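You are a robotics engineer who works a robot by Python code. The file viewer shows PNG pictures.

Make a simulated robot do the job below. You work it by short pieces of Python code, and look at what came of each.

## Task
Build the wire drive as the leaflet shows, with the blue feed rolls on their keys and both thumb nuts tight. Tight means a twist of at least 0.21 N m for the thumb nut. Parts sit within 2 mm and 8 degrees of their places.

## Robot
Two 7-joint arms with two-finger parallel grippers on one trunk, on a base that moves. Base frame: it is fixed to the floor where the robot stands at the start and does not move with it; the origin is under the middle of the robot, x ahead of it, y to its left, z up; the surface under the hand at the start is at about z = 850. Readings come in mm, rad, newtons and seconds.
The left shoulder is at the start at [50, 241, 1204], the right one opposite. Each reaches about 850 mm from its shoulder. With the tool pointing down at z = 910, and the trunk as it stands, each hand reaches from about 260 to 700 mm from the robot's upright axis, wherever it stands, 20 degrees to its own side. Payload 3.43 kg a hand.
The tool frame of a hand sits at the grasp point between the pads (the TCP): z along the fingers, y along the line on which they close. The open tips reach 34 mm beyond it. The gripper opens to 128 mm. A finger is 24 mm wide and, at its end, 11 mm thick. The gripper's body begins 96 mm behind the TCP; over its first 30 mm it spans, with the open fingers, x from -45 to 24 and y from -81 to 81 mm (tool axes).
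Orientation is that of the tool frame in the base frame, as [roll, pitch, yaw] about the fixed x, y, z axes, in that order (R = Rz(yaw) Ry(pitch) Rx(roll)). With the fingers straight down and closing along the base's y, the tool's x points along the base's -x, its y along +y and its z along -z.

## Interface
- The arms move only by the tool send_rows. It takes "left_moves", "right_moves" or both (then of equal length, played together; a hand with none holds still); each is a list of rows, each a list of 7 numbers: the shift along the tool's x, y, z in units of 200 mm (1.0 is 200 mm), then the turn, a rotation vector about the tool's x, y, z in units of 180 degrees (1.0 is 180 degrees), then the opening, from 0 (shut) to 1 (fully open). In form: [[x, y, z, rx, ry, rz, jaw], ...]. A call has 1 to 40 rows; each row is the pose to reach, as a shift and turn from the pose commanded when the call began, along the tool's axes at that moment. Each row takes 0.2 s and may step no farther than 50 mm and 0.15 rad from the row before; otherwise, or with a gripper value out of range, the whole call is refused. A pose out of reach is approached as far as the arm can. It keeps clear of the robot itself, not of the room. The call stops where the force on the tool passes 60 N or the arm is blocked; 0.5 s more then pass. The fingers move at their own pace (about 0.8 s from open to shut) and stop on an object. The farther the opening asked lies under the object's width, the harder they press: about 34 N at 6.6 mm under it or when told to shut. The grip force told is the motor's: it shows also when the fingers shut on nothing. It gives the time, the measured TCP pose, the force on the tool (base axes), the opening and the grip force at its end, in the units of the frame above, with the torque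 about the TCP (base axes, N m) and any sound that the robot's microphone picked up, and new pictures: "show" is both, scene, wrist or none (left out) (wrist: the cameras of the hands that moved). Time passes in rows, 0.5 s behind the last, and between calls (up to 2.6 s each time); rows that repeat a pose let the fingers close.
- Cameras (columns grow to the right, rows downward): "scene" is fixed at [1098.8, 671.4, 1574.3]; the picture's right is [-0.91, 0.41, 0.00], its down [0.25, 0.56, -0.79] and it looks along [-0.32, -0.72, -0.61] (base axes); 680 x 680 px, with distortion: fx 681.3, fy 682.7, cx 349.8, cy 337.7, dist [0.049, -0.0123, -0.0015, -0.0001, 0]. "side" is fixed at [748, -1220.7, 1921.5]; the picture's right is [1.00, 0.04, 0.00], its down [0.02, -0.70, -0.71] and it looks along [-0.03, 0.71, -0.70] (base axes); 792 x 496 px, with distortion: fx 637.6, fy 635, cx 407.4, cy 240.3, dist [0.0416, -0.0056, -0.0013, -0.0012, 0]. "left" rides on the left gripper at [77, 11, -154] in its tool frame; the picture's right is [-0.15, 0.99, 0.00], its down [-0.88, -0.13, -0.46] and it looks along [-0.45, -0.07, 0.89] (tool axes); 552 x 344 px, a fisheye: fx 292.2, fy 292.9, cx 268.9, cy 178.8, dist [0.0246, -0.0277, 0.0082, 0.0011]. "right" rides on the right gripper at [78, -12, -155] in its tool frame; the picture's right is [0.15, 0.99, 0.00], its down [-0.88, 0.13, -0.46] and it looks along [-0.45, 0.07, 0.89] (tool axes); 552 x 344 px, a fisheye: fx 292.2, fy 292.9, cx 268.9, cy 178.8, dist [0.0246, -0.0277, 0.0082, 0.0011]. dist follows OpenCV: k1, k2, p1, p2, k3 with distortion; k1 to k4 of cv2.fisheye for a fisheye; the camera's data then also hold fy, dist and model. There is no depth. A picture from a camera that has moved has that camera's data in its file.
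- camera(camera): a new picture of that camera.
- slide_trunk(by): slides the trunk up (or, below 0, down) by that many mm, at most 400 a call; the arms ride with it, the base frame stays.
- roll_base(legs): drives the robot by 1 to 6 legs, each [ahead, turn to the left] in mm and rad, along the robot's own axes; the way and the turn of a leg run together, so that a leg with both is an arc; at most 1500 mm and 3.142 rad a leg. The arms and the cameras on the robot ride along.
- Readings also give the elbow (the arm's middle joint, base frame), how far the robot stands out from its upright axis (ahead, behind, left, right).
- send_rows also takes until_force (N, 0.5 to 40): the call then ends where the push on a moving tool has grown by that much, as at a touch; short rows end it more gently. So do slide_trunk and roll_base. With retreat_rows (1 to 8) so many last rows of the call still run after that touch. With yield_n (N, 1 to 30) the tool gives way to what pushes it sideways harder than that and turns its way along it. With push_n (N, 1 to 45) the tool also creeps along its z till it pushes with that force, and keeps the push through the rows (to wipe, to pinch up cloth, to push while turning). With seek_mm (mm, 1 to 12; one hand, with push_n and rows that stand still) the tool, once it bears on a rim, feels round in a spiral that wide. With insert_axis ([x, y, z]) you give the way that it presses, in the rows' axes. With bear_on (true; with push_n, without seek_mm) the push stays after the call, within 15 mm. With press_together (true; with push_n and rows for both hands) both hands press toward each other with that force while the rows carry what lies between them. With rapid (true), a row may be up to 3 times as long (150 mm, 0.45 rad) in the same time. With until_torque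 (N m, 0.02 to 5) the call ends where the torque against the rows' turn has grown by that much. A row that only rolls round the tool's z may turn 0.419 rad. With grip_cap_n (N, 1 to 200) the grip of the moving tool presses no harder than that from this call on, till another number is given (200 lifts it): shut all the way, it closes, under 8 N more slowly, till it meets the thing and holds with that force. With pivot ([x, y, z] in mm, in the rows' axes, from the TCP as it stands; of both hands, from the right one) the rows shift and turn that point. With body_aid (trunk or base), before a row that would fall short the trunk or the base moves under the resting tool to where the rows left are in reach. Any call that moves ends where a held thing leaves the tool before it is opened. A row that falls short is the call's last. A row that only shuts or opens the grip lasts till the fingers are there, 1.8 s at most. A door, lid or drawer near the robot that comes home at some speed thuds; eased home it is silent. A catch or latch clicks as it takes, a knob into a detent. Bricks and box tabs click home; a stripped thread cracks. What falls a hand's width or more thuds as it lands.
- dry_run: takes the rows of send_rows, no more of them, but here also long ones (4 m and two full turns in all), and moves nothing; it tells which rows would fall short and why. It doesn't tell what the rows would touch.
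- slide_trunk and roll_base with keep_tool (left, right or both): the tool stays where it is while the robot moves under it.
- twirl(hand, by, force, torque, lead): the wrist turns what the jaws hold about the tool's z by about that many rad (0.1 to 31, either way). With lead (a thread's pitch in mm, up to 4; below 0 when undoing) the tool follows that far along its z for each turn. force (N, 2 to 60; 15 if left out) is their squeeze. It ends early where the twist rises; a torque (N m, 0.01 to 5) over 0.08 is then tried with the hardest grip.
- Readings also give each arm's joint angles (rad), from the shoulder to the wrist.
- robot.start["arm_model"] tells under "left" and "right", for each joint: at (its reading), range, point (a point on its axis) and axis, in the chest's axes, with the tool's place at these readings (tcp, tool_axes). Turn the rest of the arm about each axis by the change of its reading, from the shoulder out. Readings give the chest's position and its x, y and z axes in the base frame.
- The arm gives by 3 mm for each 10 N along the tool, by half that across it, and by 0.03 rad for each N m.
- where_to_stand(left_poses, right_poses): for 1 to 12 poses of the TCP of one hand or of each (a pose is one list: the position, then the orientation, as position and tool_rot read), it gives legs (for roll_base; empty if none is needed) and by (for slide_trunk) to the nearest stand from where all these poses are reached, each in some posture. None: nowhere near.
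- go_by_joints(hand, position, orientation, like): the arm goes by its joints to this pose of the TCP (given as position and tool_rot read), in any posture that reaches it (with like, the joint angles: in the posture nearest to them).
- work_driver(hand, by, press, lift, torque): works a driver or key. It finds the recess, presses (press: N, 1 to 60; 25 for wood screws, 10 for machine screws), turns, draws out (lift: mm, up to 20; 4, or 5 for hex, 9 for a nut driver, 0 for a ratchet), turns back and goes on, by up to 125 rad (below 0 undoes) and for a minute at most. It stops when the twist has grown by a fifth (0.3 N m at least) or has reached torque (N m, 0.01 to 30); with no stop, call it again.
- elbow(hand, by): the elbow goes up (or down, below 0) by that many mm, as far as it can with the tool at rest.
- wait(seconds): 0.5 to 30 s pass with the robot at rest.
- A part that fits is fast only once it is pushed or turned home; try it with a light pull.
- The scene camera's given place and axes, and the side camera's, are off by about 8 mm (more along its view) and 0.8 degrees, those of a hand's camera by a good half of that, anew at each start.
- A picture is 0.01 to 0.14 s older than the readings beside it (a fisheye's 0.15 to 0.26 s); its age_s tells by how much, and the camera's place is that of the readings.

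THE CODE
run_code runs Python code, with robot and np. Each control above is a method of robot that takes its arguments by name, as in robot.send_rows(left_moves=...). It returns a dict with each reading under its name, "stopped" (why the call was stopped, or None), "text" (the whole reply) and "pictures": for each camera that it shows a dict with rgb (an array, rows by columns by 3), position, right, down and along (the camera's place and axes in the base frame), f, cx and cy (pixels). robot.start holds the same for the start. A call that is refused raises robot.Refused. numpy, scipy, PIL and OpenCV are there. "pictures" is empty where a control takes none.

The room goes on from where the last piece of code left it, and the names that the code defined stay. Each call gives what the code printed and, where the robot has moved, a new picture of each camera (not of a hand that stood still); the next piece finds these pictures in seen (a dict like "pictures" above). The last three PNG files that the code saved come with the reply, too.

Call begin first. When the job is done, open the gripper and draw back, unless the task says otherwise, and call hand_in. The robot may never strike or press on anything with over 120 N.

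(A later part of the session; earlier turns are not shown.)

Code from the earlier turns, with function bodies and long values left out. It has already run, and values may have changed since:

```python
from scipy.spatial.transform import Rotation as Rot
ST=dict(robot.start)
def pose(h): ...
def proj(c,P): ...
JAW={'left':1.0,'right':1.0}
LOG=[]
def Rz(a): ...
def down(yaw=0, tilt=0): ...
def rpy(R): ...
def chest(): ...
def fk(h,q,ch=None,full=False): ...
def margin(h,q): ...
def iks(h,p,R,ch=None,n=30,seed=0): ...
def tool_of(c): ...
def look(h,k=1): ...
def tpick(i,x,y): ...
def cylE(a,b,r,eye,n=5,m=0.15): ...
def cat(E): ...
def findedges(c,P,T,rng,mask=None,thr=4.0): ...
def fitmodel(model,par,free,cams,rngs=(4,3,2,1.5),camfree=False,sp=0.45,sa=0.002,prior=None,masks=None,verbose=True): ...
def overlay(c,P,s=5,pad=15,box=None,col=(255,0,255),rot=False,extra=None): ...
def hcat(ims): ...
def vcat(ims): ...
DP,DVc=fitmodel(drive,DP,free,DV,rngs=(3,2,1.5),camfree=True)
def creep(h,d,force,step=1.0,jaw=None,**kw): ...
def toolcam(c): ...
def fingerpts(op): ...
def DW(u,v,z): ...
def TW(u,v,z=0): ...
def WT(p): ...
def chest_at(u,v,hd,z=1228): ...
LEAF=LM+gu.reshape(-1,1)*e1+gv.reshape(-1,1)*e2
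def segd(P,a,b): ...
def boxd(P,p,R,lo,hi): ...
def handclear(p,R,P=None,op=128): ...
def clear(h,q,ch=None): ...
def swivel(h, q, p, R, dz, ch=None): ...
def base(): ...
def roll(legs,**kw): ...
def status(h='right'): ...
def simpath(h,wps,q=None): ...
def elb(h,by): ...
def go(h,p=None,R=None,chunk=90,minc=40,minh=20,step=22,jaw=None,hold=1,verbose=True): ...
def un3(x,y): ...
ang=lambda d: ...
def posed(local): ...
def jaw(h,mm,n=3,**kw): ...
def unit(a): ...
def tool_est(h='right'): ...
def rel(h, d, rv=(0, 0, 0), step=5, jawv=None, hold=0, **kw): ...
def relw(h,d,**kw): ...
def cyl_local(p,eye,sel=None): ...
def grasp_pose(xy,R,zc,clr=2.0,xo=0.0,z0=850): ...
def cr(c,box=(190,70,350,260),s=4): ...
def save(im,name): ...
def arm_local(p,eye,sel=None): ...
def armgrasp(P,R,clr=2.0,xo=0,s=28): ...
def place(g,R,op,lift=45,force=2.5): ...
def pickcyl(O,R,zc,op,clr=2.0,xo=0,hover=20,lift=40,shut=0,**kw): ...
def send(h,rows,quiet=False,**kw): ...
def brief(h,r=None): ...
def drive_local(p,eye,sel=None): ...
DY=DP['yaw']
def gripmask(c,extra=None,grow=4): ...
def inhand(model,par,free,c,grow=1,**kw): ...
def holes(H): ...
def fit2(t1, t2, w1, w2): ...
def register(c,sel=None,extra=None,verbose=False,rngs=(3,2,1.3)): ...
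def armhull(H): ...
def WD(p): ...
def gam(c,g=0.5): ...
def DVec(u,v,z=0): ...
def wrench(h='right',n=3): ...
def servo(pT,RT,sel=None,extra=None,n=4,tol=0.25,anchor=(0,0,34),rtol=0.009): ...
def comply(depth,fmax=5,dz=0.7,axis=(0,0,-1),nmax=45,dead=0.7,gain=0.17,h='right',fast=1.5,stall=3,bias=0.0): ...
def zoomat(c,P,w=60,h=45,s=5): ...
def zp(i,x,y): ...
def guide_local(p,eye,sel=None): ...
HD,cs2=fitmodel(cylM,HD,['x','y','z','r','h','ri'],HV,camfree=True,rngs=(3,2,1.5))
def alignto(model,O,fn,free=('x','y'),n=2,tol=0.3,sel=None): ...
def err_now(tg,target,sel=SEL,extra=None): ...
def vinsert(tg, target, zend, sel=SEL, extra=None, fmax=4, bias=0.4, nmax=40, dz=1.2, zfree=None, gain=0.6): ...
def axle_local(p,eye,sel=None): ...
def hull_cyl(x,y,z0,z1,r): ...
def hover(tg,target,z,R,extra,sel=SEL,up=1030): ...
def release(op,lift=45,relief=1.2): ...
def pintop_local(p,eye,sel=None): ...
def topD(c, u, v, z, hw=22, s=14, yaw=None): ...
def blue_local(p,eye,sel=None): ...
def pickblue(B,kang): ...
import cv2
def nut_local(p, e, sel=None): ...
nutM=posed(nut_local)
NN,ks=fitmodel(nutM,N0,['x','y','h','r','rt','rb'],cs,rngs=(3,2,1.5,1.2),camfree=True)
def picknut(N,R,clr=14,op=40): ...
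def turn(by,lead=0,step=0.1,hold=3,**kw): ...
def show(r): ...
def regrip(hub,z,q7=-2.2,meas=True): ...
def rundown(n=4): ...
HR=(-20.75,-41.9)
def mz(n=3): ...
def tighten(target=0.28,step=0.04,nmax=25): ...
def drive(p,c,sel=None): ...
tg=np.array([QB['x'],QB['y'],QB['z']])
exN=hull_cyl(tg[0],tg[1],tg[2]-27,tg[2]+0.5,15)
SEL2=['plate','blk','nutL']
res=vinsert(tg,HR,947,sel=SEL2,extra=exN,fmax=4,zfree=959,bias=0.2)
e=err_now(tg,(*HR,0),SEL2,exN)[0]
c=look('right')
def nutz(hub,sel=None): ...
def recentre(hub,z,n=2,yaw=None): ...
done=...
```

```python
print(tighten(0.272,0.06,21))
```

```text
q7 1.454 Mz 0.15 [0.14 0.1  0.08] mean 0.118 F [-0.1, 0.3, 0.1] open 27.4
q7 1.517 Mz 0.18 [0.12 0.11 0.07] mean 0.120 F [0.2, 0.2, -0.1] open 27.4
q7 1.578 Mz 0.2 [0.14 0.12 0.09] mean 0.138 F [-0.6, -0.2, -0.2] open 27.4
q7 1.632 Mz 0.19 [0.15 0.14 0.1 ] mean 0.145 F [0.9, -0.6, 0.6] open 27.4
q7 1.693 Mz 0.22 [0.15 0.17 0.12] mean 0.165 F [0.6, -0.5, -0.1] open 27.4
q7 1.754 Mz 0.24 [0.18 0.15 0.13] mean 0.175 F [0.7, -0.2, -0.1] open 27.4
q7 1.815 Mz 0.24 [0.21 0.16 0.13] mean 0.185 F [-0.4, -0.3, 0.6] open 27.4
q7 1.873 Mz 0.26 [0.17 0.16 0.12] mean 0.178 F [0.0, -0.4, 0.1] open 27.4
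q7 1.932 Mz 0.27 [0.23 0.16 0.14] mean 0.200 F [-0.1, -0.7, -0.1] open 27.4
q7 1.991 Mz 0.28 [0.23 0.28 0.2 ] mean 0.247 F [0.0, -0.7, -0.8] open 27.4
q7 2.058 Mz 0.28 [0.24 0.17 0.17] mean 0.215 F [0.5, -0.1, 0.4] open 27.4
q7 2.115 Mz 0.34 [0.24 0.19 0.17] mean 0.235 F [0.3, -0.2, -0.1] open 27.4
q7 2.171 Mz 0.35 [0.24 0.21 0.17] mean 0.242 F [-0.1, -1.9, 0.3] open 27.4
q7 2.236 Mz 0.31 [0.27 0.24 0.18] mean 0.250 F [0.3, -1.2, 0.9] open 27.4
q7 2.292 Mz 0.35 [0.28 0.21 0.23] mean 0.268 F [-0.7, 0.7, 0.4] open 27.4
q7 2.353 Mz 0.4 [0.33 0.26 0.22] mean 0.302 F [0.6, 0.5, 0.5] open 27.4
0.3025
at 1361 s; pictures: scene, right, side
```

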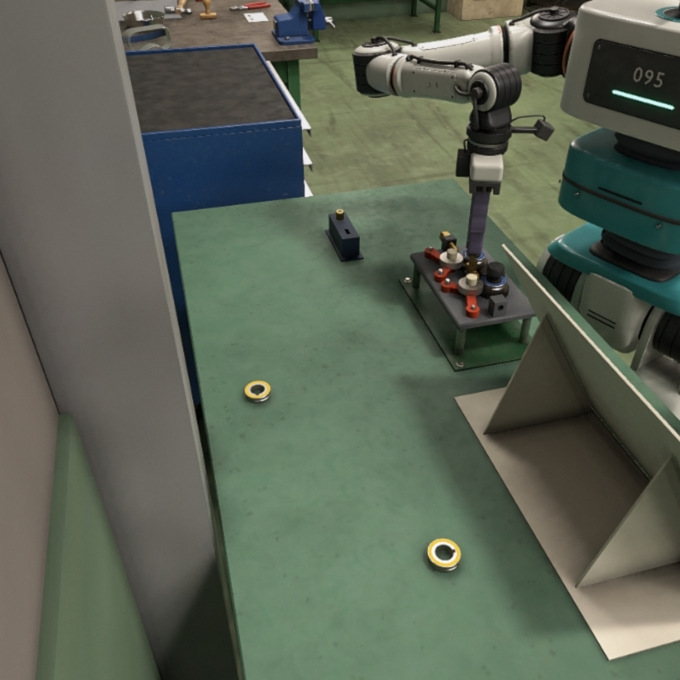

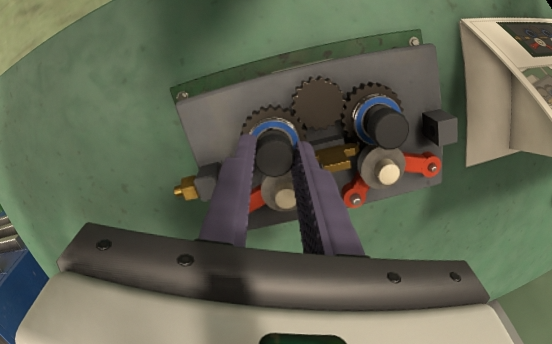

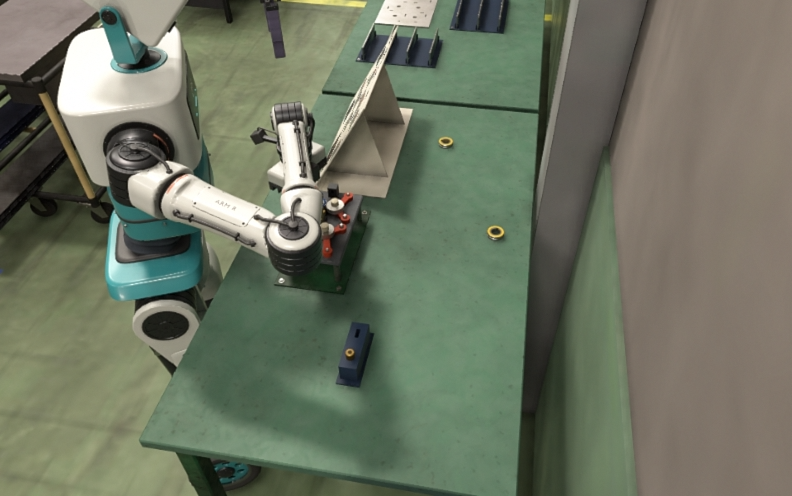

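```python
rel('right',(0,0,0),(0,0,-0.004),hold=2,quiet=True)
jaw('right',37,4,quiet=True)
P,k=nutz(HR)
r=relw('right',(0,0,50),step=4,until_force=5,quiet=True); assert not r['stopped']
print([l for t in LOG[-200:] for l in t.split('\n') if 'sound' in l or 'hear' in l])
SEL3=['plate','blk','nutL','nutR']
V=[]
jaw('right',70,3,quiet=True)
for (u,v,z,yw,tl) in[(0,20,1030,0,0),(40,0,1025,45,15),(60,10,1020,90,20),(0,30,1025,90,20)]:
    go('right',DW(u,v,z),down(DY+yw,tl),hold=3); V.append(register(look('right'),SEL3)); print(V[-1]['dreg'])
save(vcat([hcat([cv2.resize(c['rgb'],None,fx=1.7,fy=1.7) for c in V[:2]]),hcat([cv2.resize(c['rgb'],None,fx=1.7,fy=1.7) for c in V[2:]])]),'a.png')
save(hcat([gam(zoomat(c,np.array([DW(0,92,943)]),25,25,9)[0]) for c in V]),'b.png')
```

```text
z=947.57(0.30) | n 35 med|r| 0.23
tool [-20.312 -42.508 996.302] tilt [-0.001  0.008]
[]
right p [ 505.1 -134.9 1029.7] z [ 0.002 -0.002 -1.   ] yaw -8.2 F [0.24, -0.03, -0.39] M [0.01, 0.03, -0.03] open 70.3 gf 0.0 
  q [ 1.478  0.548 -1.358  2.051  1.576 -1.756  1.937] m 0.25 elbow [ 604. -344. 1209.] clear [418. 197.  94.] tcp(T) [ 519.1  -62.3 1029.7] chest z 1231.1
[0.163 0.651 0.043]
right p [ 542.5 -158.9 1025.1] z [ 0.208  0.159 -0.965] yaw 36.8 F [0.08, 0.1, -0.23] M [0.0, -0.05, -0.02] open 70.3 gf 0.0 
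  q [ 1.494  0.773 -1.401  2.239  1.363 -1.574  1.105] m 0.27 elbow [ 596. -414. 1217.] clear [469. 243. 123.] tcp(T) [ 559.5  -80.8 1025.1] chest z 1230.4
[-0.53  -0.203  0.045]
right p [ 563.7 -150.9 1019.7] z [ 0.039  0.337 -0.941] yaw 82.1 F [0.02, 0.21, 0.07] M [-0.01, 0.01, 0.0] open 70.3 gf 0.0 
  q [ 1.412  0.888 -1.342  2.101  1.52  -1.367  0.066] m 0.41 elbow [ 583. -450. 1199.] clear [484. 250. 163.] tcp(T) [ 579.3  -69.9 1019.7] chest z 1230.4
[ 0.447 -0.839 -0.724]
right p [ 507.  -124.3 1025.9] z [ 0.053  0.34  -0.939] yaw 82.0 F [0.1, 0.55, -0.09] M [-0.01, 0.01, -0.01] open 70.3 gf 0.0 
  q [ 1.426  0.796 -1.347  2.251  1.454 -1.395  0.312] m 0.26 elbow [ 592. -421. 1203.] clear [472. 246. 144.] tcp(T) [ 519.5  -51.6 1025.9] chest z 1230.4
[ 0.188 -0.409 -0.433]
Traceback (most recent call last):
  File "code104", line 12, in <module>
    save(hcat([gam(zoomat(c,np.array([DW(0,92,943)]),25,25,9)[0]) for c in V]),'b.png')
               ~~~^^^^^^^^^^^^^^^^^^^^^^^^^^^^^^^^^^^^^^^^^^^^^^^
  File "code55", line 7, in gam
    def gam(c,g=0.5): return dict(c,rgb=(255*(c['rgb']/255.)**g).astype(np.uint8))
                                              ~^^^^^^^
IndexError: only integers, slices (`:`), ellipsis (`...`), numpy.newaxis (`None`) and integer or boolean arrays are valid indices
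at 1374 s; pictures: scene, right, side, a.png
```

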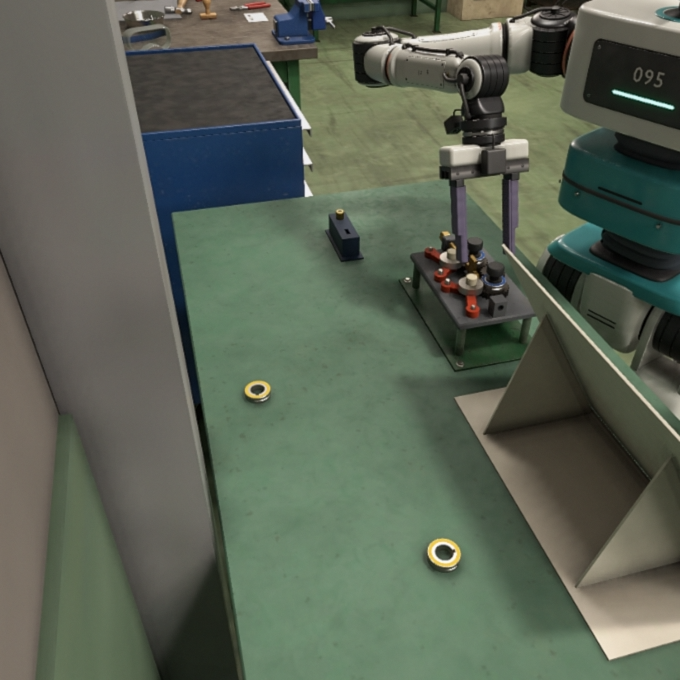

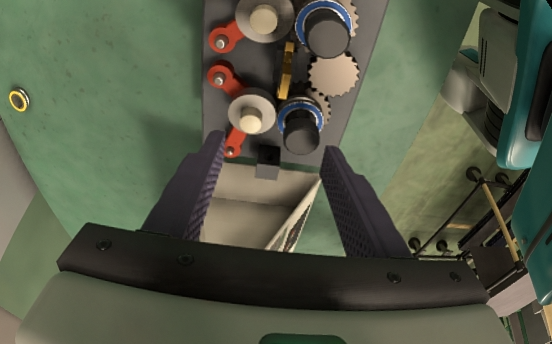

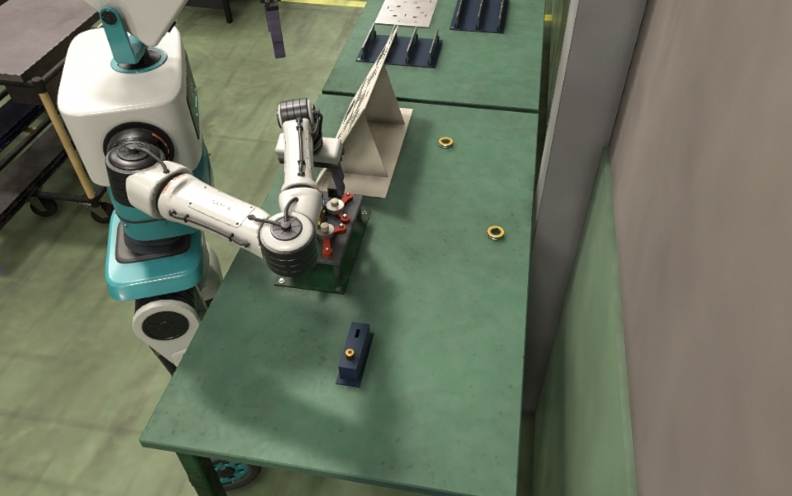

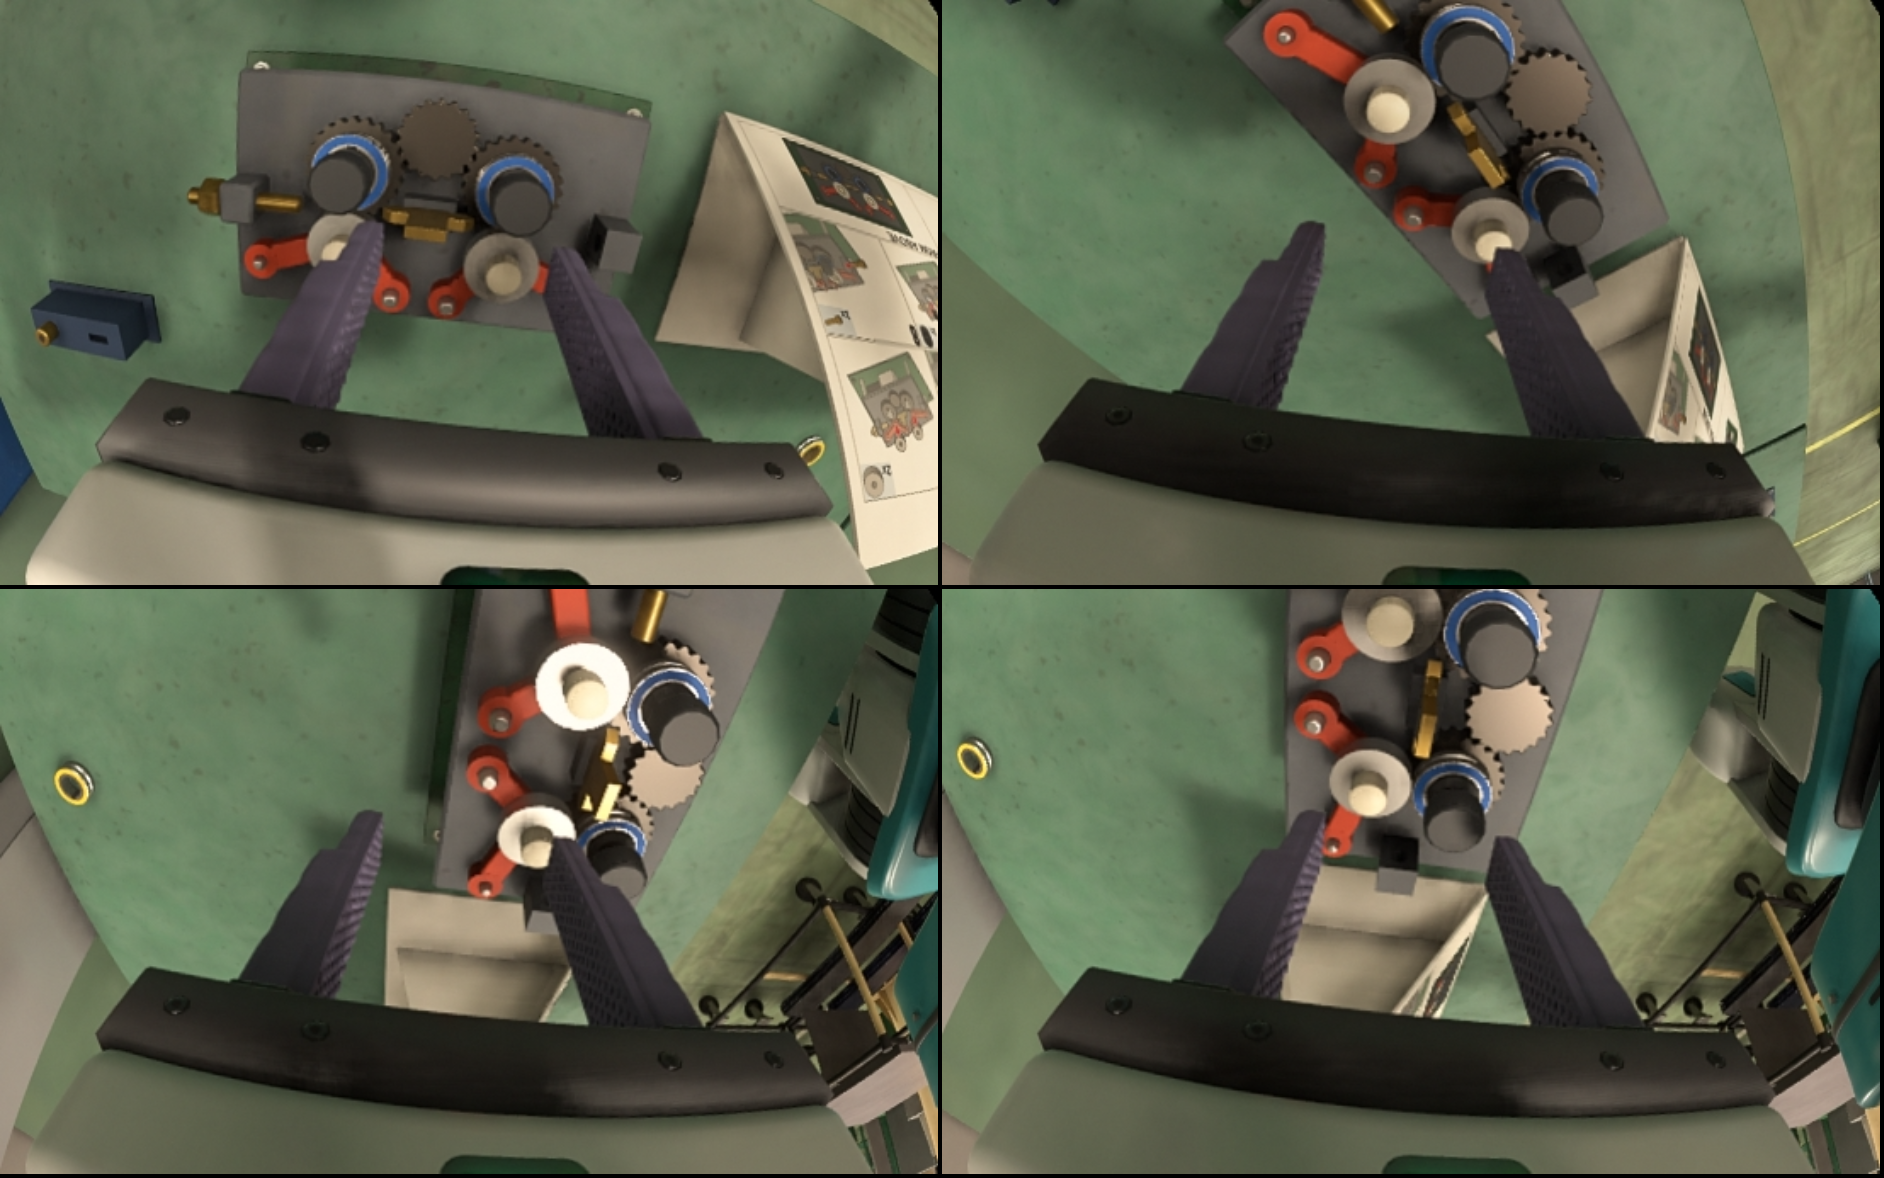

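```python
def faceD(c,v,u0=0,z0=941,hw=16,s=14,g=0.5):
    a=np.arange(-hw*s,hw*s)/s; U,Z=np.meshgrid(u0+a,z0-a); o=DW(0,v,0); eu=DVec(1,0)
    P=o+U.ravel()[:,None]*eu+Z.ravel()[:,None]*np.array([0,0,1.])
    uv=proj(c,P).astype(np.float32).reshape(*U.shape,2); im=cv2.remap(c['rgb'],uv[...,0],uv[...,1],cv2.INTER_CUBIC)
    im=(255*np.clip(im/110.,0,1)**g).astype(np.uint8)
    for t in range(-15,16,5):
        for t2 in range(-15,16,5): cv2.circle(im,(int((hw+t)*s),int((hw+t2)*s)),2 if t or t2 else 4,(255,0,255),-1)
    return im
save(hcat([faceD(c,91.8) for c in (V[0],V[1],V[3],k)]),'a.png')
print(DP)
print(WT(LEAF[0]),len(LEAF)); LT=np.array([WT(p) for p in LEAF]); print(LT.min(0),LT.max(0))
def leaf_local(p,e,sel=None):
    t=np.linspace(0.03,0.9,30); a=np.array([p['u0'],p['v0'],851.]); b=np.array([p['u1'],p['v1'],1110.]); d=(b-a)/np.linalg.norm(b-a)
    P=a+(b-a)*t[:,None]; T=np.tile(d,(len(t),1))
    a2=np.array([p['u0'],p['v0'],851.]); b2=np.array([p['u2'],p['v2'],851.]); t=np.linspace(.05,.95,14); P2=a2+(b2-a2)*t[:,None]; T2=np.tile((b2-a2)/np.linalg.norm(b2-a2),(14,1))
    return np.vstack([P,P2]),np.vstack([T,T2])
leafM=posed(leaf_local); o=DW(0,0,0)
LF=dict(x=o[0],y=o[1],z=0,yaw=DY,u0=-87,v0=196,u1=70,v1=196,u2=102,v2=196)
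save(hcat([overlay(c,leafM(LF,c)[0],4,box=(330,40,552,344)) for c in V[:2]]),'b.png')
```

```text
{'x': np.float64(503.1433872669143), 'y': np.float64(-153.3823335534116), 'yaw': np.float64(-8.104131240526861), 'zp': np.float64(922.1247432419642), 'pu': np.float64(68.65243440479227), 'pu0': np.float64(-0.8168900614506708), 'pv': np.float64(114.26468578618703), 'zs': np.float64(936.0056465023916), 'su': np.float64(3.354687281240615), 'sv': np.float64(10.304439093179495), 'ou': np.float64(7.806077188281783), 'ov': np.float64(13.862930111360962), 'hu': np.float64(-20.715890918309256), 'hv': np.float64(41.88309637191472), 'hz': np.float64(946.9306562861527), 'hr': np.float64(9.887864874080657), 'iu': np.float64(49.897992990206035), 'iv': np.float64(15.905238921618844), 'iz': np.float64(943.9570341531156), 'ir': np.float64(3.1859778963299568), 'qu': np.float64(38.026985159743006), 'qv': np.float64(93.7068593402886), 'qz': np.float64(942.0234290411721), 'qr': np.float64(2.0680980423640376), 'bu': np.float64(-0.09924679018013949), 'bv': np.float64(101.81053253831206), 'bhu': np.float64(10.873234115441326), 'bhv': np.float64(9.956708654724025), 'bz': np.float64(952.7167259244611), 'zb': np.float64(921.2561665572954)}
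[423.948 528.264 856.606] 480
[423.948 113.54  856.606] [ 591.698  533.833 1111.332]
at 1374 s; pictures: a.png, b.png
```

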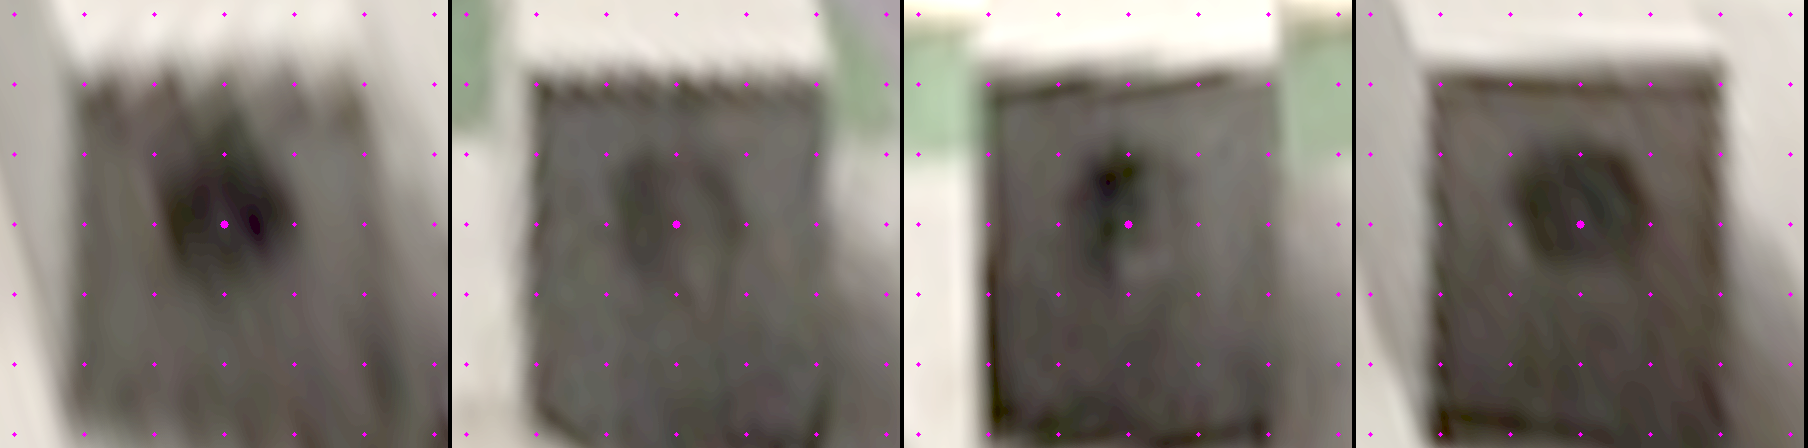

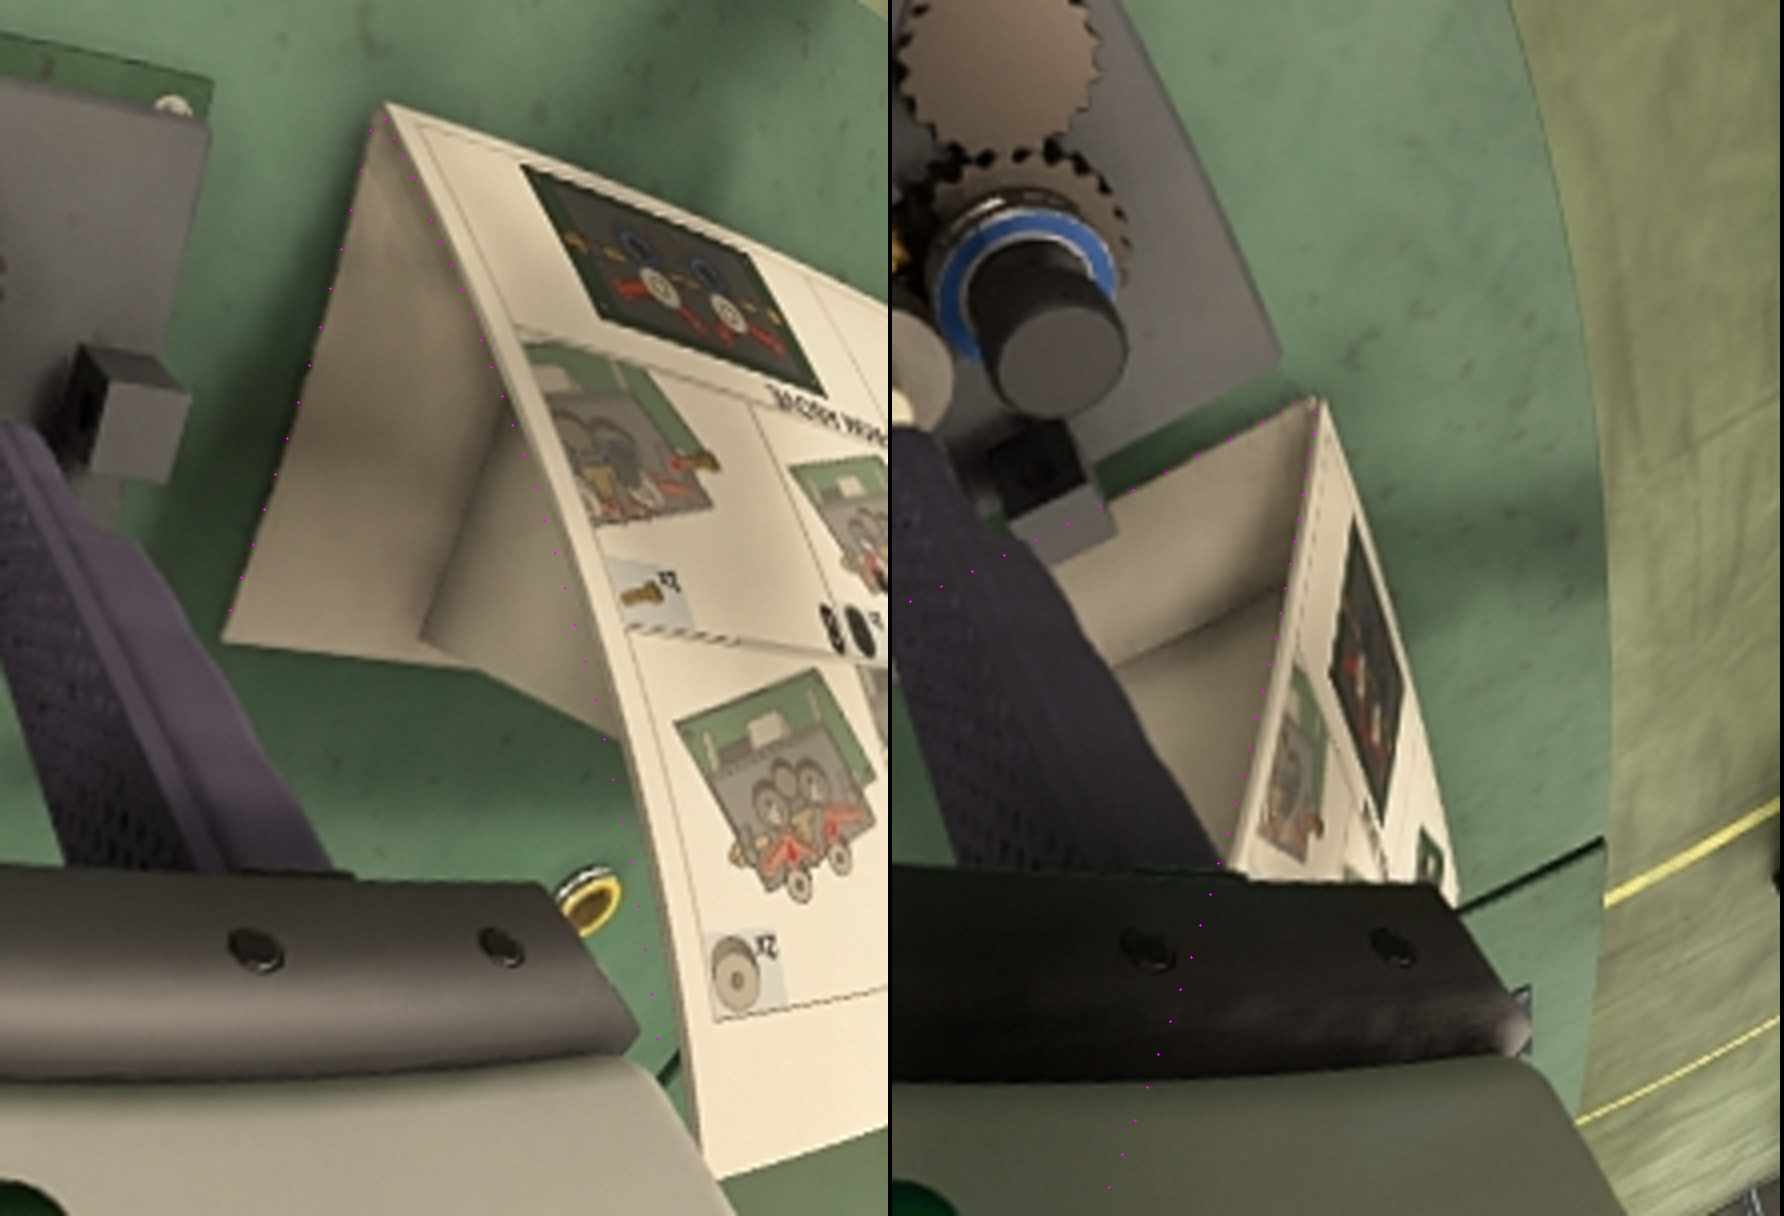

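```python
LF2,_=fitmodel(leafM,dict(LF,u0=-88,u1=65),['u0','v0','u1','v1','v2'],[V[0],V[1],V[3],k],rngs=(4,3,2,1.5))
save(hcat([overlay(c,leafM(LF2,c)[0],4,box=(330,40,552,344)) for c in (V[0],k)]),'b.png')
print(robot.start['arm_model']['right'])
```

```text
u0=-89.82(0.33) v0=196.26(0.29) u1=72.27(1.50) v1=209.35(1.55) v2=196.90(0.34) | n 115 med|r| 0.14
{'at': [-0.01815, 2.35742, 0.49009, 1.93313, -0.68452, 1.61548, -2.54469], 'range': [[-1.15192, 2.96706], [-0.40143, 2.56563], [-2.56563, 2.56563], [0.03491, 2.51327], [-2.86234, 2.86234], [-2.00713, 2.00713], [-3.00197, 3.00197]], 'point': [[50.0, -176.8, 0.0], [50.0, -241.2, 0.0], [51.2, -306.8, 65.8], [71.7, -453.4, 225.8], [157.6, -410.3, 245.6], [326.1, -295.7, 254.7], [326.1, -295.7, 199.7]], 'axis': [[0.0, -1.0, 0.0], [-0.9998, 0.0, 0.0182], [0.0129, -0.7062, 0.7079], [-0.4593, 0.6247, 0.6315], [0.8259, 0.562, 0.0449], [-0.5625, 0.8268, -0.0002], [0.0003, 0.0, -1.0]], 'slides': [False, False, False, False, False, False, False], 'tcp': [326.1, -295.7, 18.7], 'tool_axes': [[-1.0, -0.0005, -0.0003], [-0.0005, 1.0, 0.0], [0.0003, 0.0, -1.0]]}
at 1374 s; pictures: b.png
```

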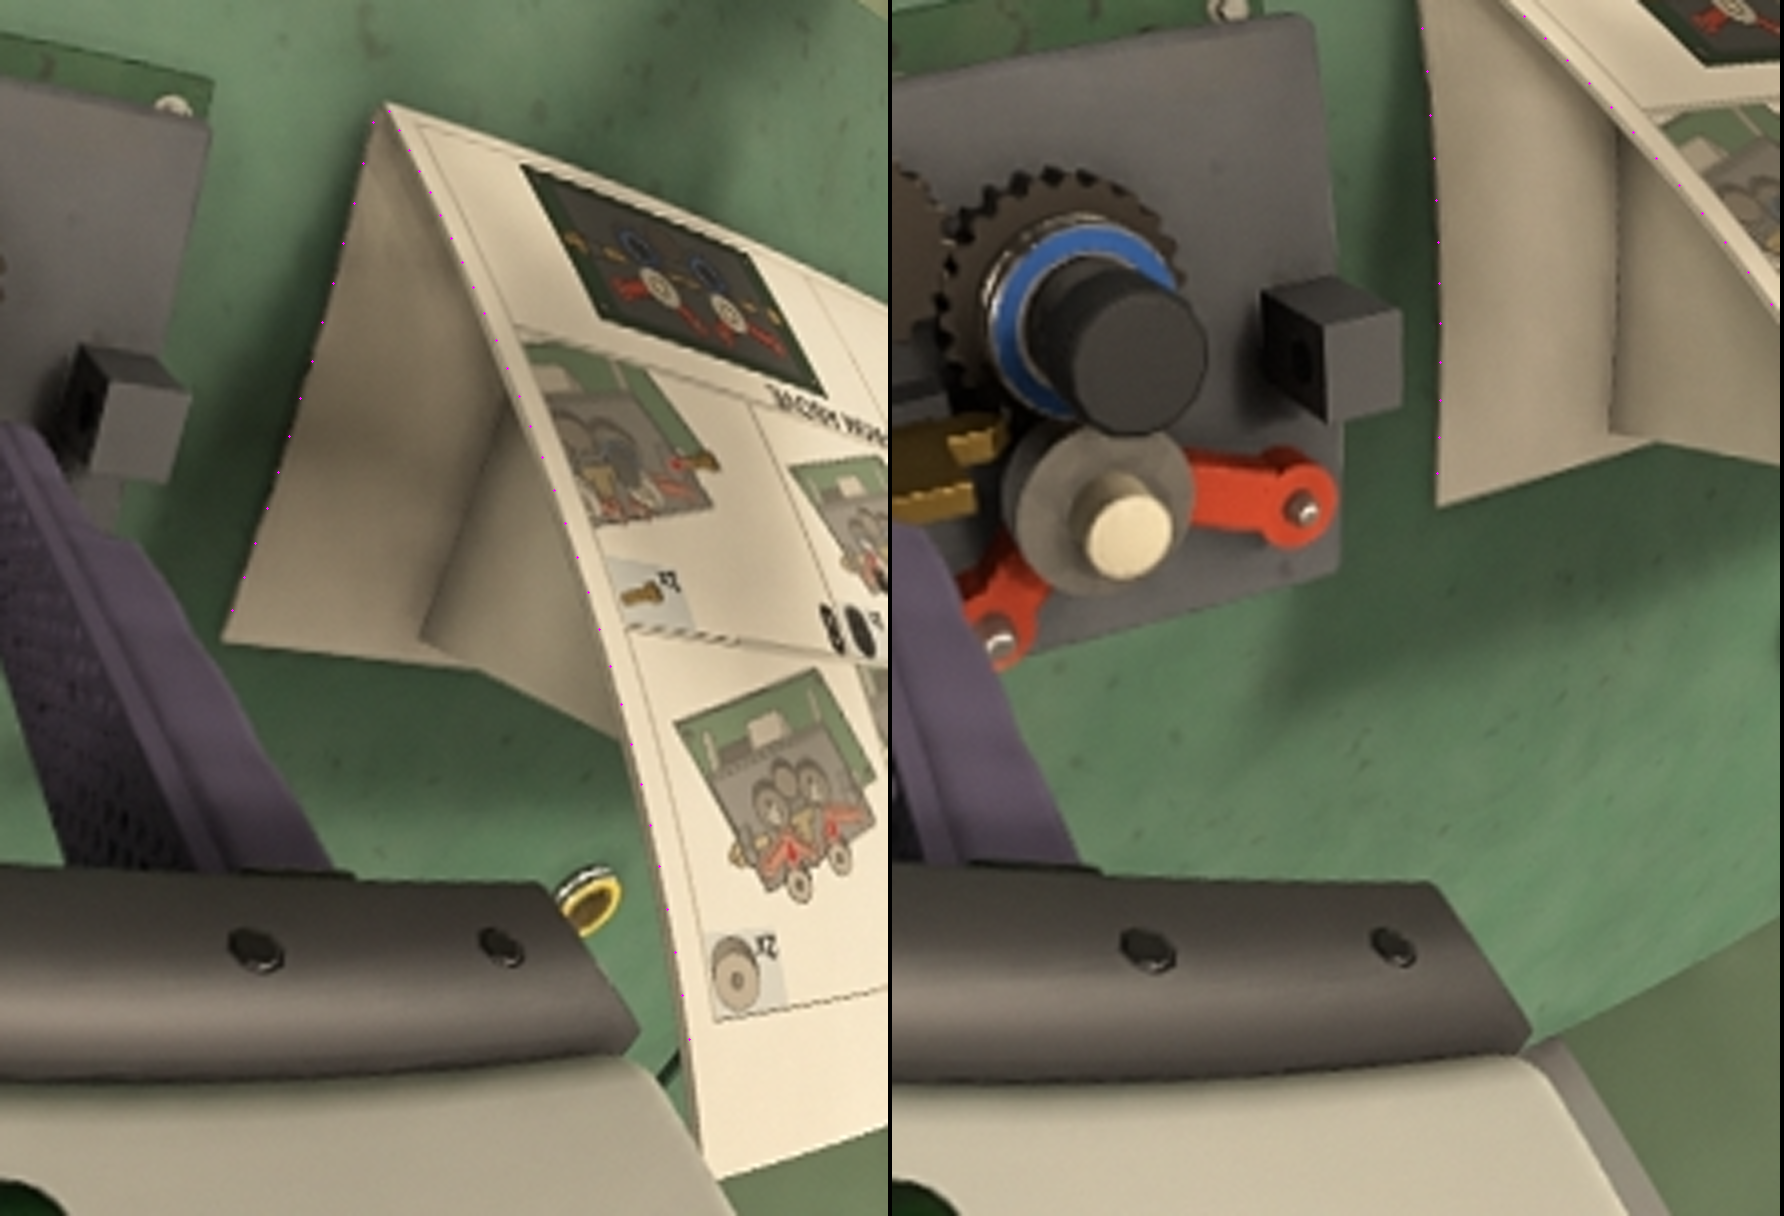

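```python
def leaf_local2(p,e,sel=None): return leaf_local(dict(p,v1=p['v0']),e,sel)
LF3,_=fitmodel(posed(leaf_local2),dict(LF,u0=-90,u1=60),['u0','v0','u1','v2'],[V[0],V[1],V[3],k],rngs=(4,3,2,1.5))
# dense leaflet cloud (conservative slab) in world
pts=[]
for z in np.arange(850,1116,5.):
    for du in(-7,0,6):
        u=-90+(z-851)*(LF3['u1']+90)/259+du
        for v in list(np.arange(195,260,6.))+list(np.arange(260,620,25.)): pts.append(DW(u,v,z))
LEAF_old=LEAF; LEAF=np.array(pts); print(LEAF.shape)
vh=DVec(0,1); uh=DVec(1,0); zh=np.array([0,0,1.]); print(vh,uh)
def Rpick(yawT,phi): return down(DY+yawT+180,-phi)
def Rins(psi,phi):
    z0=-np.sin(np.radians(phi))*zh-np.cos(np.radians(phi))*vh; x0=np.sin(np.radians(phi))*vh-np.cos(np.radians(phi))*zh
    R0=np.c_[x0,np.cross(z0,x0),z0]; return Rot.from_rotvec(-vh*np.radians(psi)).as_matrix()@R0
print(Rpick(0,84).T@[0,0,-1],Rins(30,84).T@-vh,Rz(-DY)@Rins(30,84)[:,2])
def chestat(u,v,hd,z=1224): return TW(u,v,z),Rz(DY+hd)
print(chest(),chestat(*base()))
def selfd(q,ch):
    p,R,pts,_=fk('right',q,ch,True); c=ch[0][:2]
    S=np.vstack([np.linspace(pts[3],pts[5],6),np.linspace(pts[5],p,5),[p+R@np.array([90,-12,-165])]])
    return np.linalg.norm(S[:,:2]-c,axis=1).min()
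def report(p,R,ch,n=12,op=20):
    for q in iks('right',p,R,ch,n=n)[:3]:
        _,_,pts,_=fk('right',q,ch,True); print('   q',q.round(2),'m %.2f'%margin('right',q).min(),'elbow',WT(pts[3]).round(),'wrist',WT(pts[5]).round(),'leaf',clear('right',q,ch)[:2],round(handclear(p,R,op=op)),'self %.0f'%selfd(q,ch))
head=np.array([HD['x'],HD['y'],907.])
for yw in(-60,-30,0,30,60,90):
    R_=Rpick(yw,84); print('pick yaw',yw); report(head-R_[:,2]*20,R_,chest())
for psi in(15,25,35,45):
    R_=Rins(psi,84); print('ins psi',psi); report(DW(0,168,942.6)-R_[:,2]*20,R_,chest())
```

```text
u0=-88.89(0.28) v0=196.83(0.29) u1=60.26(0.41) v2=196.57(0.33) | n 111 med|r| 0.15
(4212, 3)
[0.141 0.99  0.   ] [ 0.99  -0.141  0.   ]
[-0.995  0.     0.105] [-0.995 -0.     0.105] [ 0.497 -0.105 -0.861]
(array([ 126.9, -152.2, 1230.4]), array([[ 0.956, -0.293,  0.   ],
       [ 0.293,  0.956,  0.   ],
       [ 0.   , -0.   ,  1.   ]])) (array([ 127.1, -150.2, 1224. ]), array([[ 0.956, -0.294,  0.   ],
       [ 0.294,  0.956,  0.   ],
       [ 0.   ,  0.   ,  1.   ]]))
pick yaw -60
   q [-0.13 -0.03 -0.05  1.81 -1.5  -1.54 -1.69] m 0.37 elbow [ 272. -329.  921.] wrist [ 539. -190.  934.] leaf [418. 257.] 246 self 233
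   q [-0.13 -0.07 -0.02  1.81  1.61  1.5   1.45] m 0.33 elbow [ 267. -319.  921.] wrist [ 539. -190.  934.] leaf [410. 257.] 246 self 221
pick yaw -30
   q [-0.55  0.17 -0.03  2.11  1.81  1.07  1.53] m 0.40 elbow [ 188. -436.  959.] wrist [ 445. -283.  934.] leaf [481. 348.] 343 self 282
   q [-0.54  0.3  -0.11  2.11 -1.27 -1.21 -1.57] m 0.40 elbow [ 211. -469.  965.] wrist [ 445. -283.  934.] leaf [481. 348.] 343 self 304
   q [ 2.9   2.24  2.45  2.11 -0.93 -1.8  -1.27] m 0.06 elbow [ 365. -556. 1029.] wrist [ 445. -283.  934.] leaf [481. 348.] 343 self 334
pick yaw 0
   q [-0.44  1.38 -0.83  2.14  2.06  1.5   2.35] m 0.38 elbow [ 405. -611. 1157.] wrist [ 411. -410.  934.] leaf [481. 477.] 443 self 383
   q [-0.26  1.4  -1.03  2.14 -1.06 -1.54 -0.78] m 0.38 elbow [ 416. -607. 1161.] wrist [ 411. -410.  934.] leaf [481. 477.] 443 self 383
   q [-0.81  0.1   0.38  2.14 -1.59 -0.19 -1.18] m 0.35 elbow [ 122. -454. 1004.] wrist [ 411. -410.  934.] leaf [481. 477.] 443 self 314
pick yaw 30
   q [-0.11  1.62 -1.31  1.88 -1.58 -1.31 -0.26] m 0.63 elbow [ 431. -609. 1225.] wrist [ 445. -537.  934.] leaf [481. 602.] 511 self 503
   q [-0.54  0.03  0.9   1.88 -1.25  0.91 -1.52] m 0.43 elbow [ 171. -416.  959.] wrist [ 445. -537.  934.] leaf [481. 546.] 511 self 284
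   q [-0.45 -0.03  0.98  1.88  1.79 -1.02  1.66] m 0.37 elbow [ 184. -389.  946.] wrist [ 445. -537.  934.] leaf [481. 515.] 511 self 259
pick yaw 60
   q [-0.47  0.49  0.8   1.43 -0.98  1.37 -1.68] m 0.63 elbow [ 264. -521.  987.] wrist [ 539. -631.  934.] leaf [481. 617.] 518 self 405
   q [-0.09  1.58 -1.18  1.43 -2.25 -1.32  0.31] m 0.61 elbow [ 432. -608. 1214.] wrist [ 539. -631.  934.] leaf [481. 686.] 518 self 554
   q [-0.35  0.4   0.93  1.43  1.98 -1.51  1.54] m 0.50 elbow [ 276. -487.  963.] wrist [ 539. -631.  934.] leaf [481. 579.] 518 self 377
pick yaw 90
   q [-0.04  1.11 -0.27  0.76 -0.36  1.76 -2.14] m 0.25 elbow [ 424. -574. 1088.] wrist [ 666. -665.  934.] leaf [481. 648.] 528 self 521
   q [ 0.81  1.28 -1.95  0.76 -2.68 -1.78  0.65] m 0.18 elbow [ 484. -563. 1150.] wrist [ 666. -665.  934.] leaf [481. 634.] 528 self 546
   q [-0.02  0.87  0.34  0.76  2.21 -1.91  1.21] m 0.10 elbow [ 411. -543. 1036.] wrist [ 666. -665.  934.] leaf [481. 615.] 528 self 487
ins psi 15
   q [ 1.68 -0.08 -1.82  1.5   1.51 -1.53 -2.68] m 0.32 elbow [ 554. -161. 1259.] wrist [ 454.  114. 1189.] leaf [256.  91.] 0 self 373
   q [ 1.71 -0.09 -1.85  1.5  -1.6   1.49  0.46] m 0.32 elbow [ 551. -159. 1269.] wrist [ 454.  114. 1189.] leaf [259.  91.] 0 self 372
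ins psi 25
   q [ 1.72 -0.16 -1.89  1.56  1.41 -1.56 -2.53] m 0.25 elbow [ 539. -142. 1269.] wrist [ 412.  114. 1173.] leaf [246. 116.] 7 self 347
   q [ 1.74 -0.16 -1.91  1.56 -1.71  1.54  0.61] m 0.24 elbow [ 537. -141. 1274.] wrist [ 412.  114. 1173.] leaf [248. 117.] 7 self 347
ins psi 35
   q [ 1.72 -0.25 -1.95  1.58  1.32 -1.63 -2.4 ] m 0.16 elbow [ 521. -121. 1268.] wrist [ 374.  114. 1151.] leaf [231. 135.] 8 self 324
   q [ 1.74 -0.25 -1.96  1.58 -1.81  1.61  0.74] m 0.15 elbow [ 519. -120. 1273.] wrist [ 374.  114. 1151.] leaf [232. 136.] 8 self 323
ins psi 45
   q [ 1.69 -0.34 -2.    1.57  1.21 -1.74 -2.3 ] m 0.06 elbow [ 503. -101. 1257.] wrist [ 340.  114. 1123.] leaf [212. 147.] 9 self 304
   q [ 1.79 -0.38 -2.07  1.57 -1.82  1.64  0.88] m 0.02 elbow [ 489.  -93. 1281.] wrist [ 340.  114. 1123.] leaf [224. 152.] 9 self 301
at 1374 s; pictures: none, as the robot has not moved
```

```python
def dry(h,wps):
    p0,R0=pose(h); rows=[]; acc=None
    for p,R in wps:
        rv=Rot.from_matrix(R0.T@R).as_rotvec(); rows.append([*map(float,R0.T@(np.array(p)-p0)/200),*map(float,rv/np.pi),JAW[h]])
    r=robot.dry_run(**{h+'_moves':rows}); print(r['text'][:1500]); return r
PHI=83
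R_=Rins(30,PHI); pI=DW(0,170,942.6)-R_[:,2]*22
print(Rot.from_matrix(pose('right')[1].T@R_).as_rotvec())
Rm=down(DY+170,0)
dry('right',[(DW(-40,40,1080),Rm),(DW(-60,60,1060),down(DY+240,0)),(pI+DVec(-60,-30)+[0,0,70],R_),(pI,R_),(pI+DVec(0,-48),R_)])
print(WT(pose('left')[0]),ST['left_elbow'])
print(robot.where_to_stand(right_poses=[[*map(float,pI),*rpy(R_)],[*map(float,pI+DVec(0,-48)),*rpy(R_)]])['text'])
```

```text
[ 0.7   -0.786  2.899]
right hand would fall short: row 3, 4, 5 (row 3: joint 6, 7 at its end (1 is at the shoulder); short by 16.0 mm and 1.065 rad; another posture of the arm reaches the last pose; with body_aid the robot looks for a place from which the rows are in reach)
[ 328.309  279.979 1200.4  ] [140.6, 389.8, 1309.4]
legs: []
by: 0.0
at 1374 s; pictures: scene, side
```

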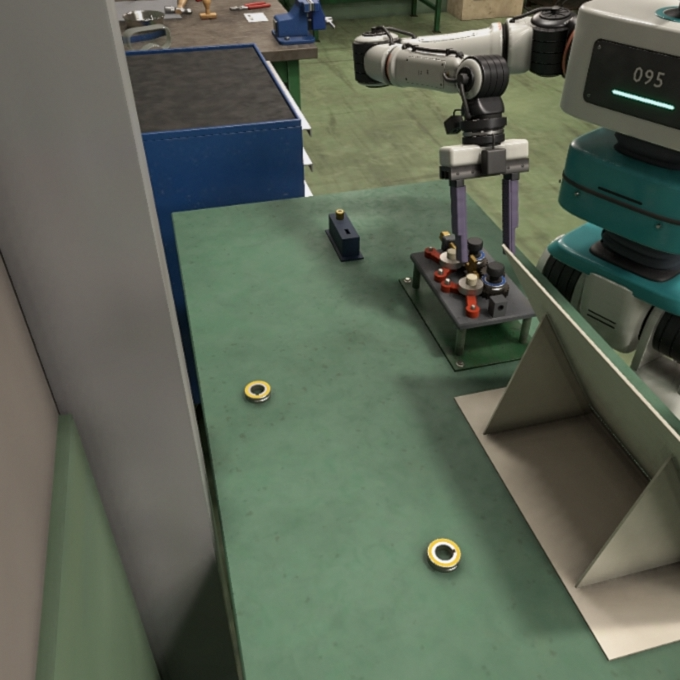

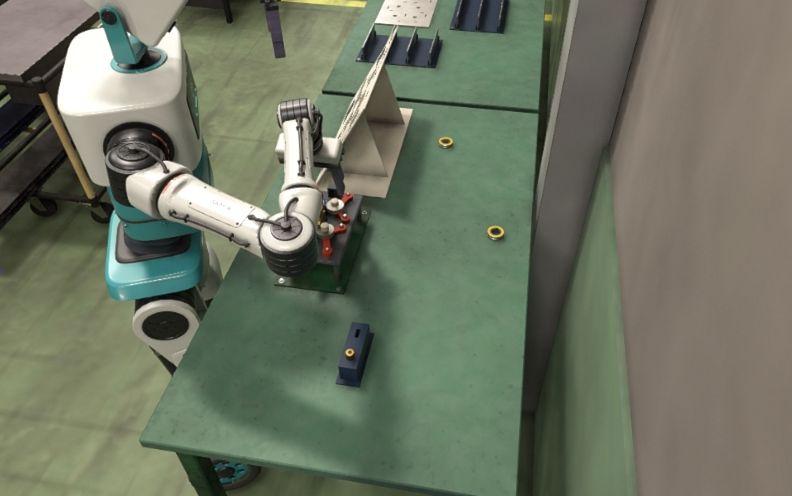

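```python
OPC=30
def clear(h,q,ch=None):
    p,R,pts,_=fk(h,q,ch,True)
    return np.array([segd(LEAF,pts[1],pts[3])-55,segd(LEAF,pts[3],pts[5])-50,handclear(p,R,op=OPC if h=='right' else 128)]).round()
pl,Rl=pose('left')
q,w,mm,err=simpath('left',[(TW(215,400,1200),Rl)]); print(q,w,mm,err)
go('left',TW(215,400,1200),Rl)
jaw('right',16,4,quiet=True)
wps=[(DW(-20,20,1070),down(DY+170,0)),(DW(-40,60,1070),down(DY+240,0)),(pI+DVec(-30,-45)+[0,0,65],R_)]
for i in range(1,4): print(simpath('right',wps[:i]))
```

```text
[ 2.967  1.386 -2.436  1.887  1.939 -2.007  0.478] [423. 366. 211.] 0.0 40.48814803243318
Traceback (most recent call last):
  File "code109", line 7, in <module>
    go('left',TW(215,400,1200),Rl)
    ~~^^^^^^^^^^^^^^^^^^^^^^^^^^^^
  File "code29", line 17, in go
    if w[2]<minh or err>3: raise RuntimeError('plan bad: clear %s margin %.2f err %.1f'%(w,mm,err))
                           ^^^^^^^^^^^^^^^^^^^^^^^^^^^^^^^^^^^^^^^^^^^^^^^^^^^^^^^^^^^^^^^^^^^^^^^^
RuntimeError: plan bad: clear [423. 366. 211.] margin 0.00 err 40.5
at 1374 s; pictures: none, as the robot has not moved
```

```python
for t in[(230,450,1200),(250,480,1180),(260,450,1170),(220,480,1150),(280,480,1200)]:
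    for dy in(0,25):
        q,w,mm,err=simpath('left',[(TW(*t),Rz(dy)@Rl)]); print(t,dy,q.round(2),w,round(mm,2),round(err,1))
```

```text
(230, 450, 1200) 0 [ 2.97  1.37 -2.49  1.7   1.86 -2.01  0.27] [423. 364. 209.] 0.0 21.2
(230, 450, 1200) 25 [ 2.97  1.37 -2.49  1.7   1.86 -2.01  0.71] [423. 364. 206.] 0.0 21.2
(250, 480, 1180) 0 [ 2.8   1.41 -2.34  1.64  1.77 -2.01  0.2 ] [423. 361. 206.] 0.0 0.0
(250, 480, 1180) 25 [ 2.81  1.41 -2.34  1.64  1.77 -2.01  0.63] [423. 361. 203.] 0.0 0.0
(260, 450, 1170) 0 [ 2.64  1.44 -2.16  1.75  1.78 -2.01  0.32] [423. 360. 205.] 0.0 0.0
(260, 450, 1170) 25 [ 2.64  1.44 -2.16  1.76  1.78 -2.01  0.76] [423. 360. 202.] 0.0 0.0
(220, 480, 1150) 0 [ 2.97  1.52 -2.52  1.7   1.69 -2.01  0.18] [423. 360. 206.] 0.0 14.8
(220, 480, 1150) 25 [ 2.97  1.52 -2.52  1.7   1.69 -2.01  0.61] [423. 360. 204.] 0.0 14.8
(280, 480, 1200) 0 [ 2.54  1.31 -2.08  1.54  1.79 -2.01  0.21] [423. 361. 204.] 0.0 0.0
(280, 480, 1200) 25 [ 2.54  1.31 -2.08  1.54  1.79 -2.01  0.65] [423. 361. 202.] 0.0 0.0
at 1374 s; pictures: none, as the robot has not moved
```

```python
go('left',TW(280,480,1190),Rl)
jaw('right',16,4,quiet=True)
wps=[(DW(-20,20,1070),down(DY+170,0)),(DW(-40,60,1070),down(DY+240,0)),(pI+DVec(-30,-45)+[0,0,65],R_)]
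for i in range(1,4): print(simpath('right',wps[:i]))
```

```text
left p [ 344.5  437.7 1191.1] z [ 0.005 -0.002 -1.   ] yaw 17.0 F [0.0, -0.9, 0.3] M [-0.01, -0.02, 0.03] open 127.8 gf 0.0 
  q [ 2.449  1.344 -1.984  1.555  1.759 -2.011  0.215] m -0.00 elbow [  19.  406. 1294.] clear [424. 381. 237.] tcp(T) [ 279.4  481.9 1191.1] chest z 1230.0
(array([ 1.623,  0.524, -1.364,  2.066,  1.723, -1.753, -0.968]), array([414., 219., 112.]), np.float64(0.2540635750755895), np.float64(3.105391056301457e-06))
(array([ 1.588,  0.365, -1.335,  1.98 ,  1.684, -1.786, -2.121]), array([366., 203., 112.]), np.float64(0.22136938120049443), np.float64(3.105391056301457e-06))
(array([ 1.689, -0.092, -1.66 ,  1.799,  1.363, -1.894, -2.392]), array([255., 179.,  57.]), np.float64(0.11331519200317275), np.float64(3.105391056301457e-06))
at 1378 s; pictures: scene, right, left, side
```

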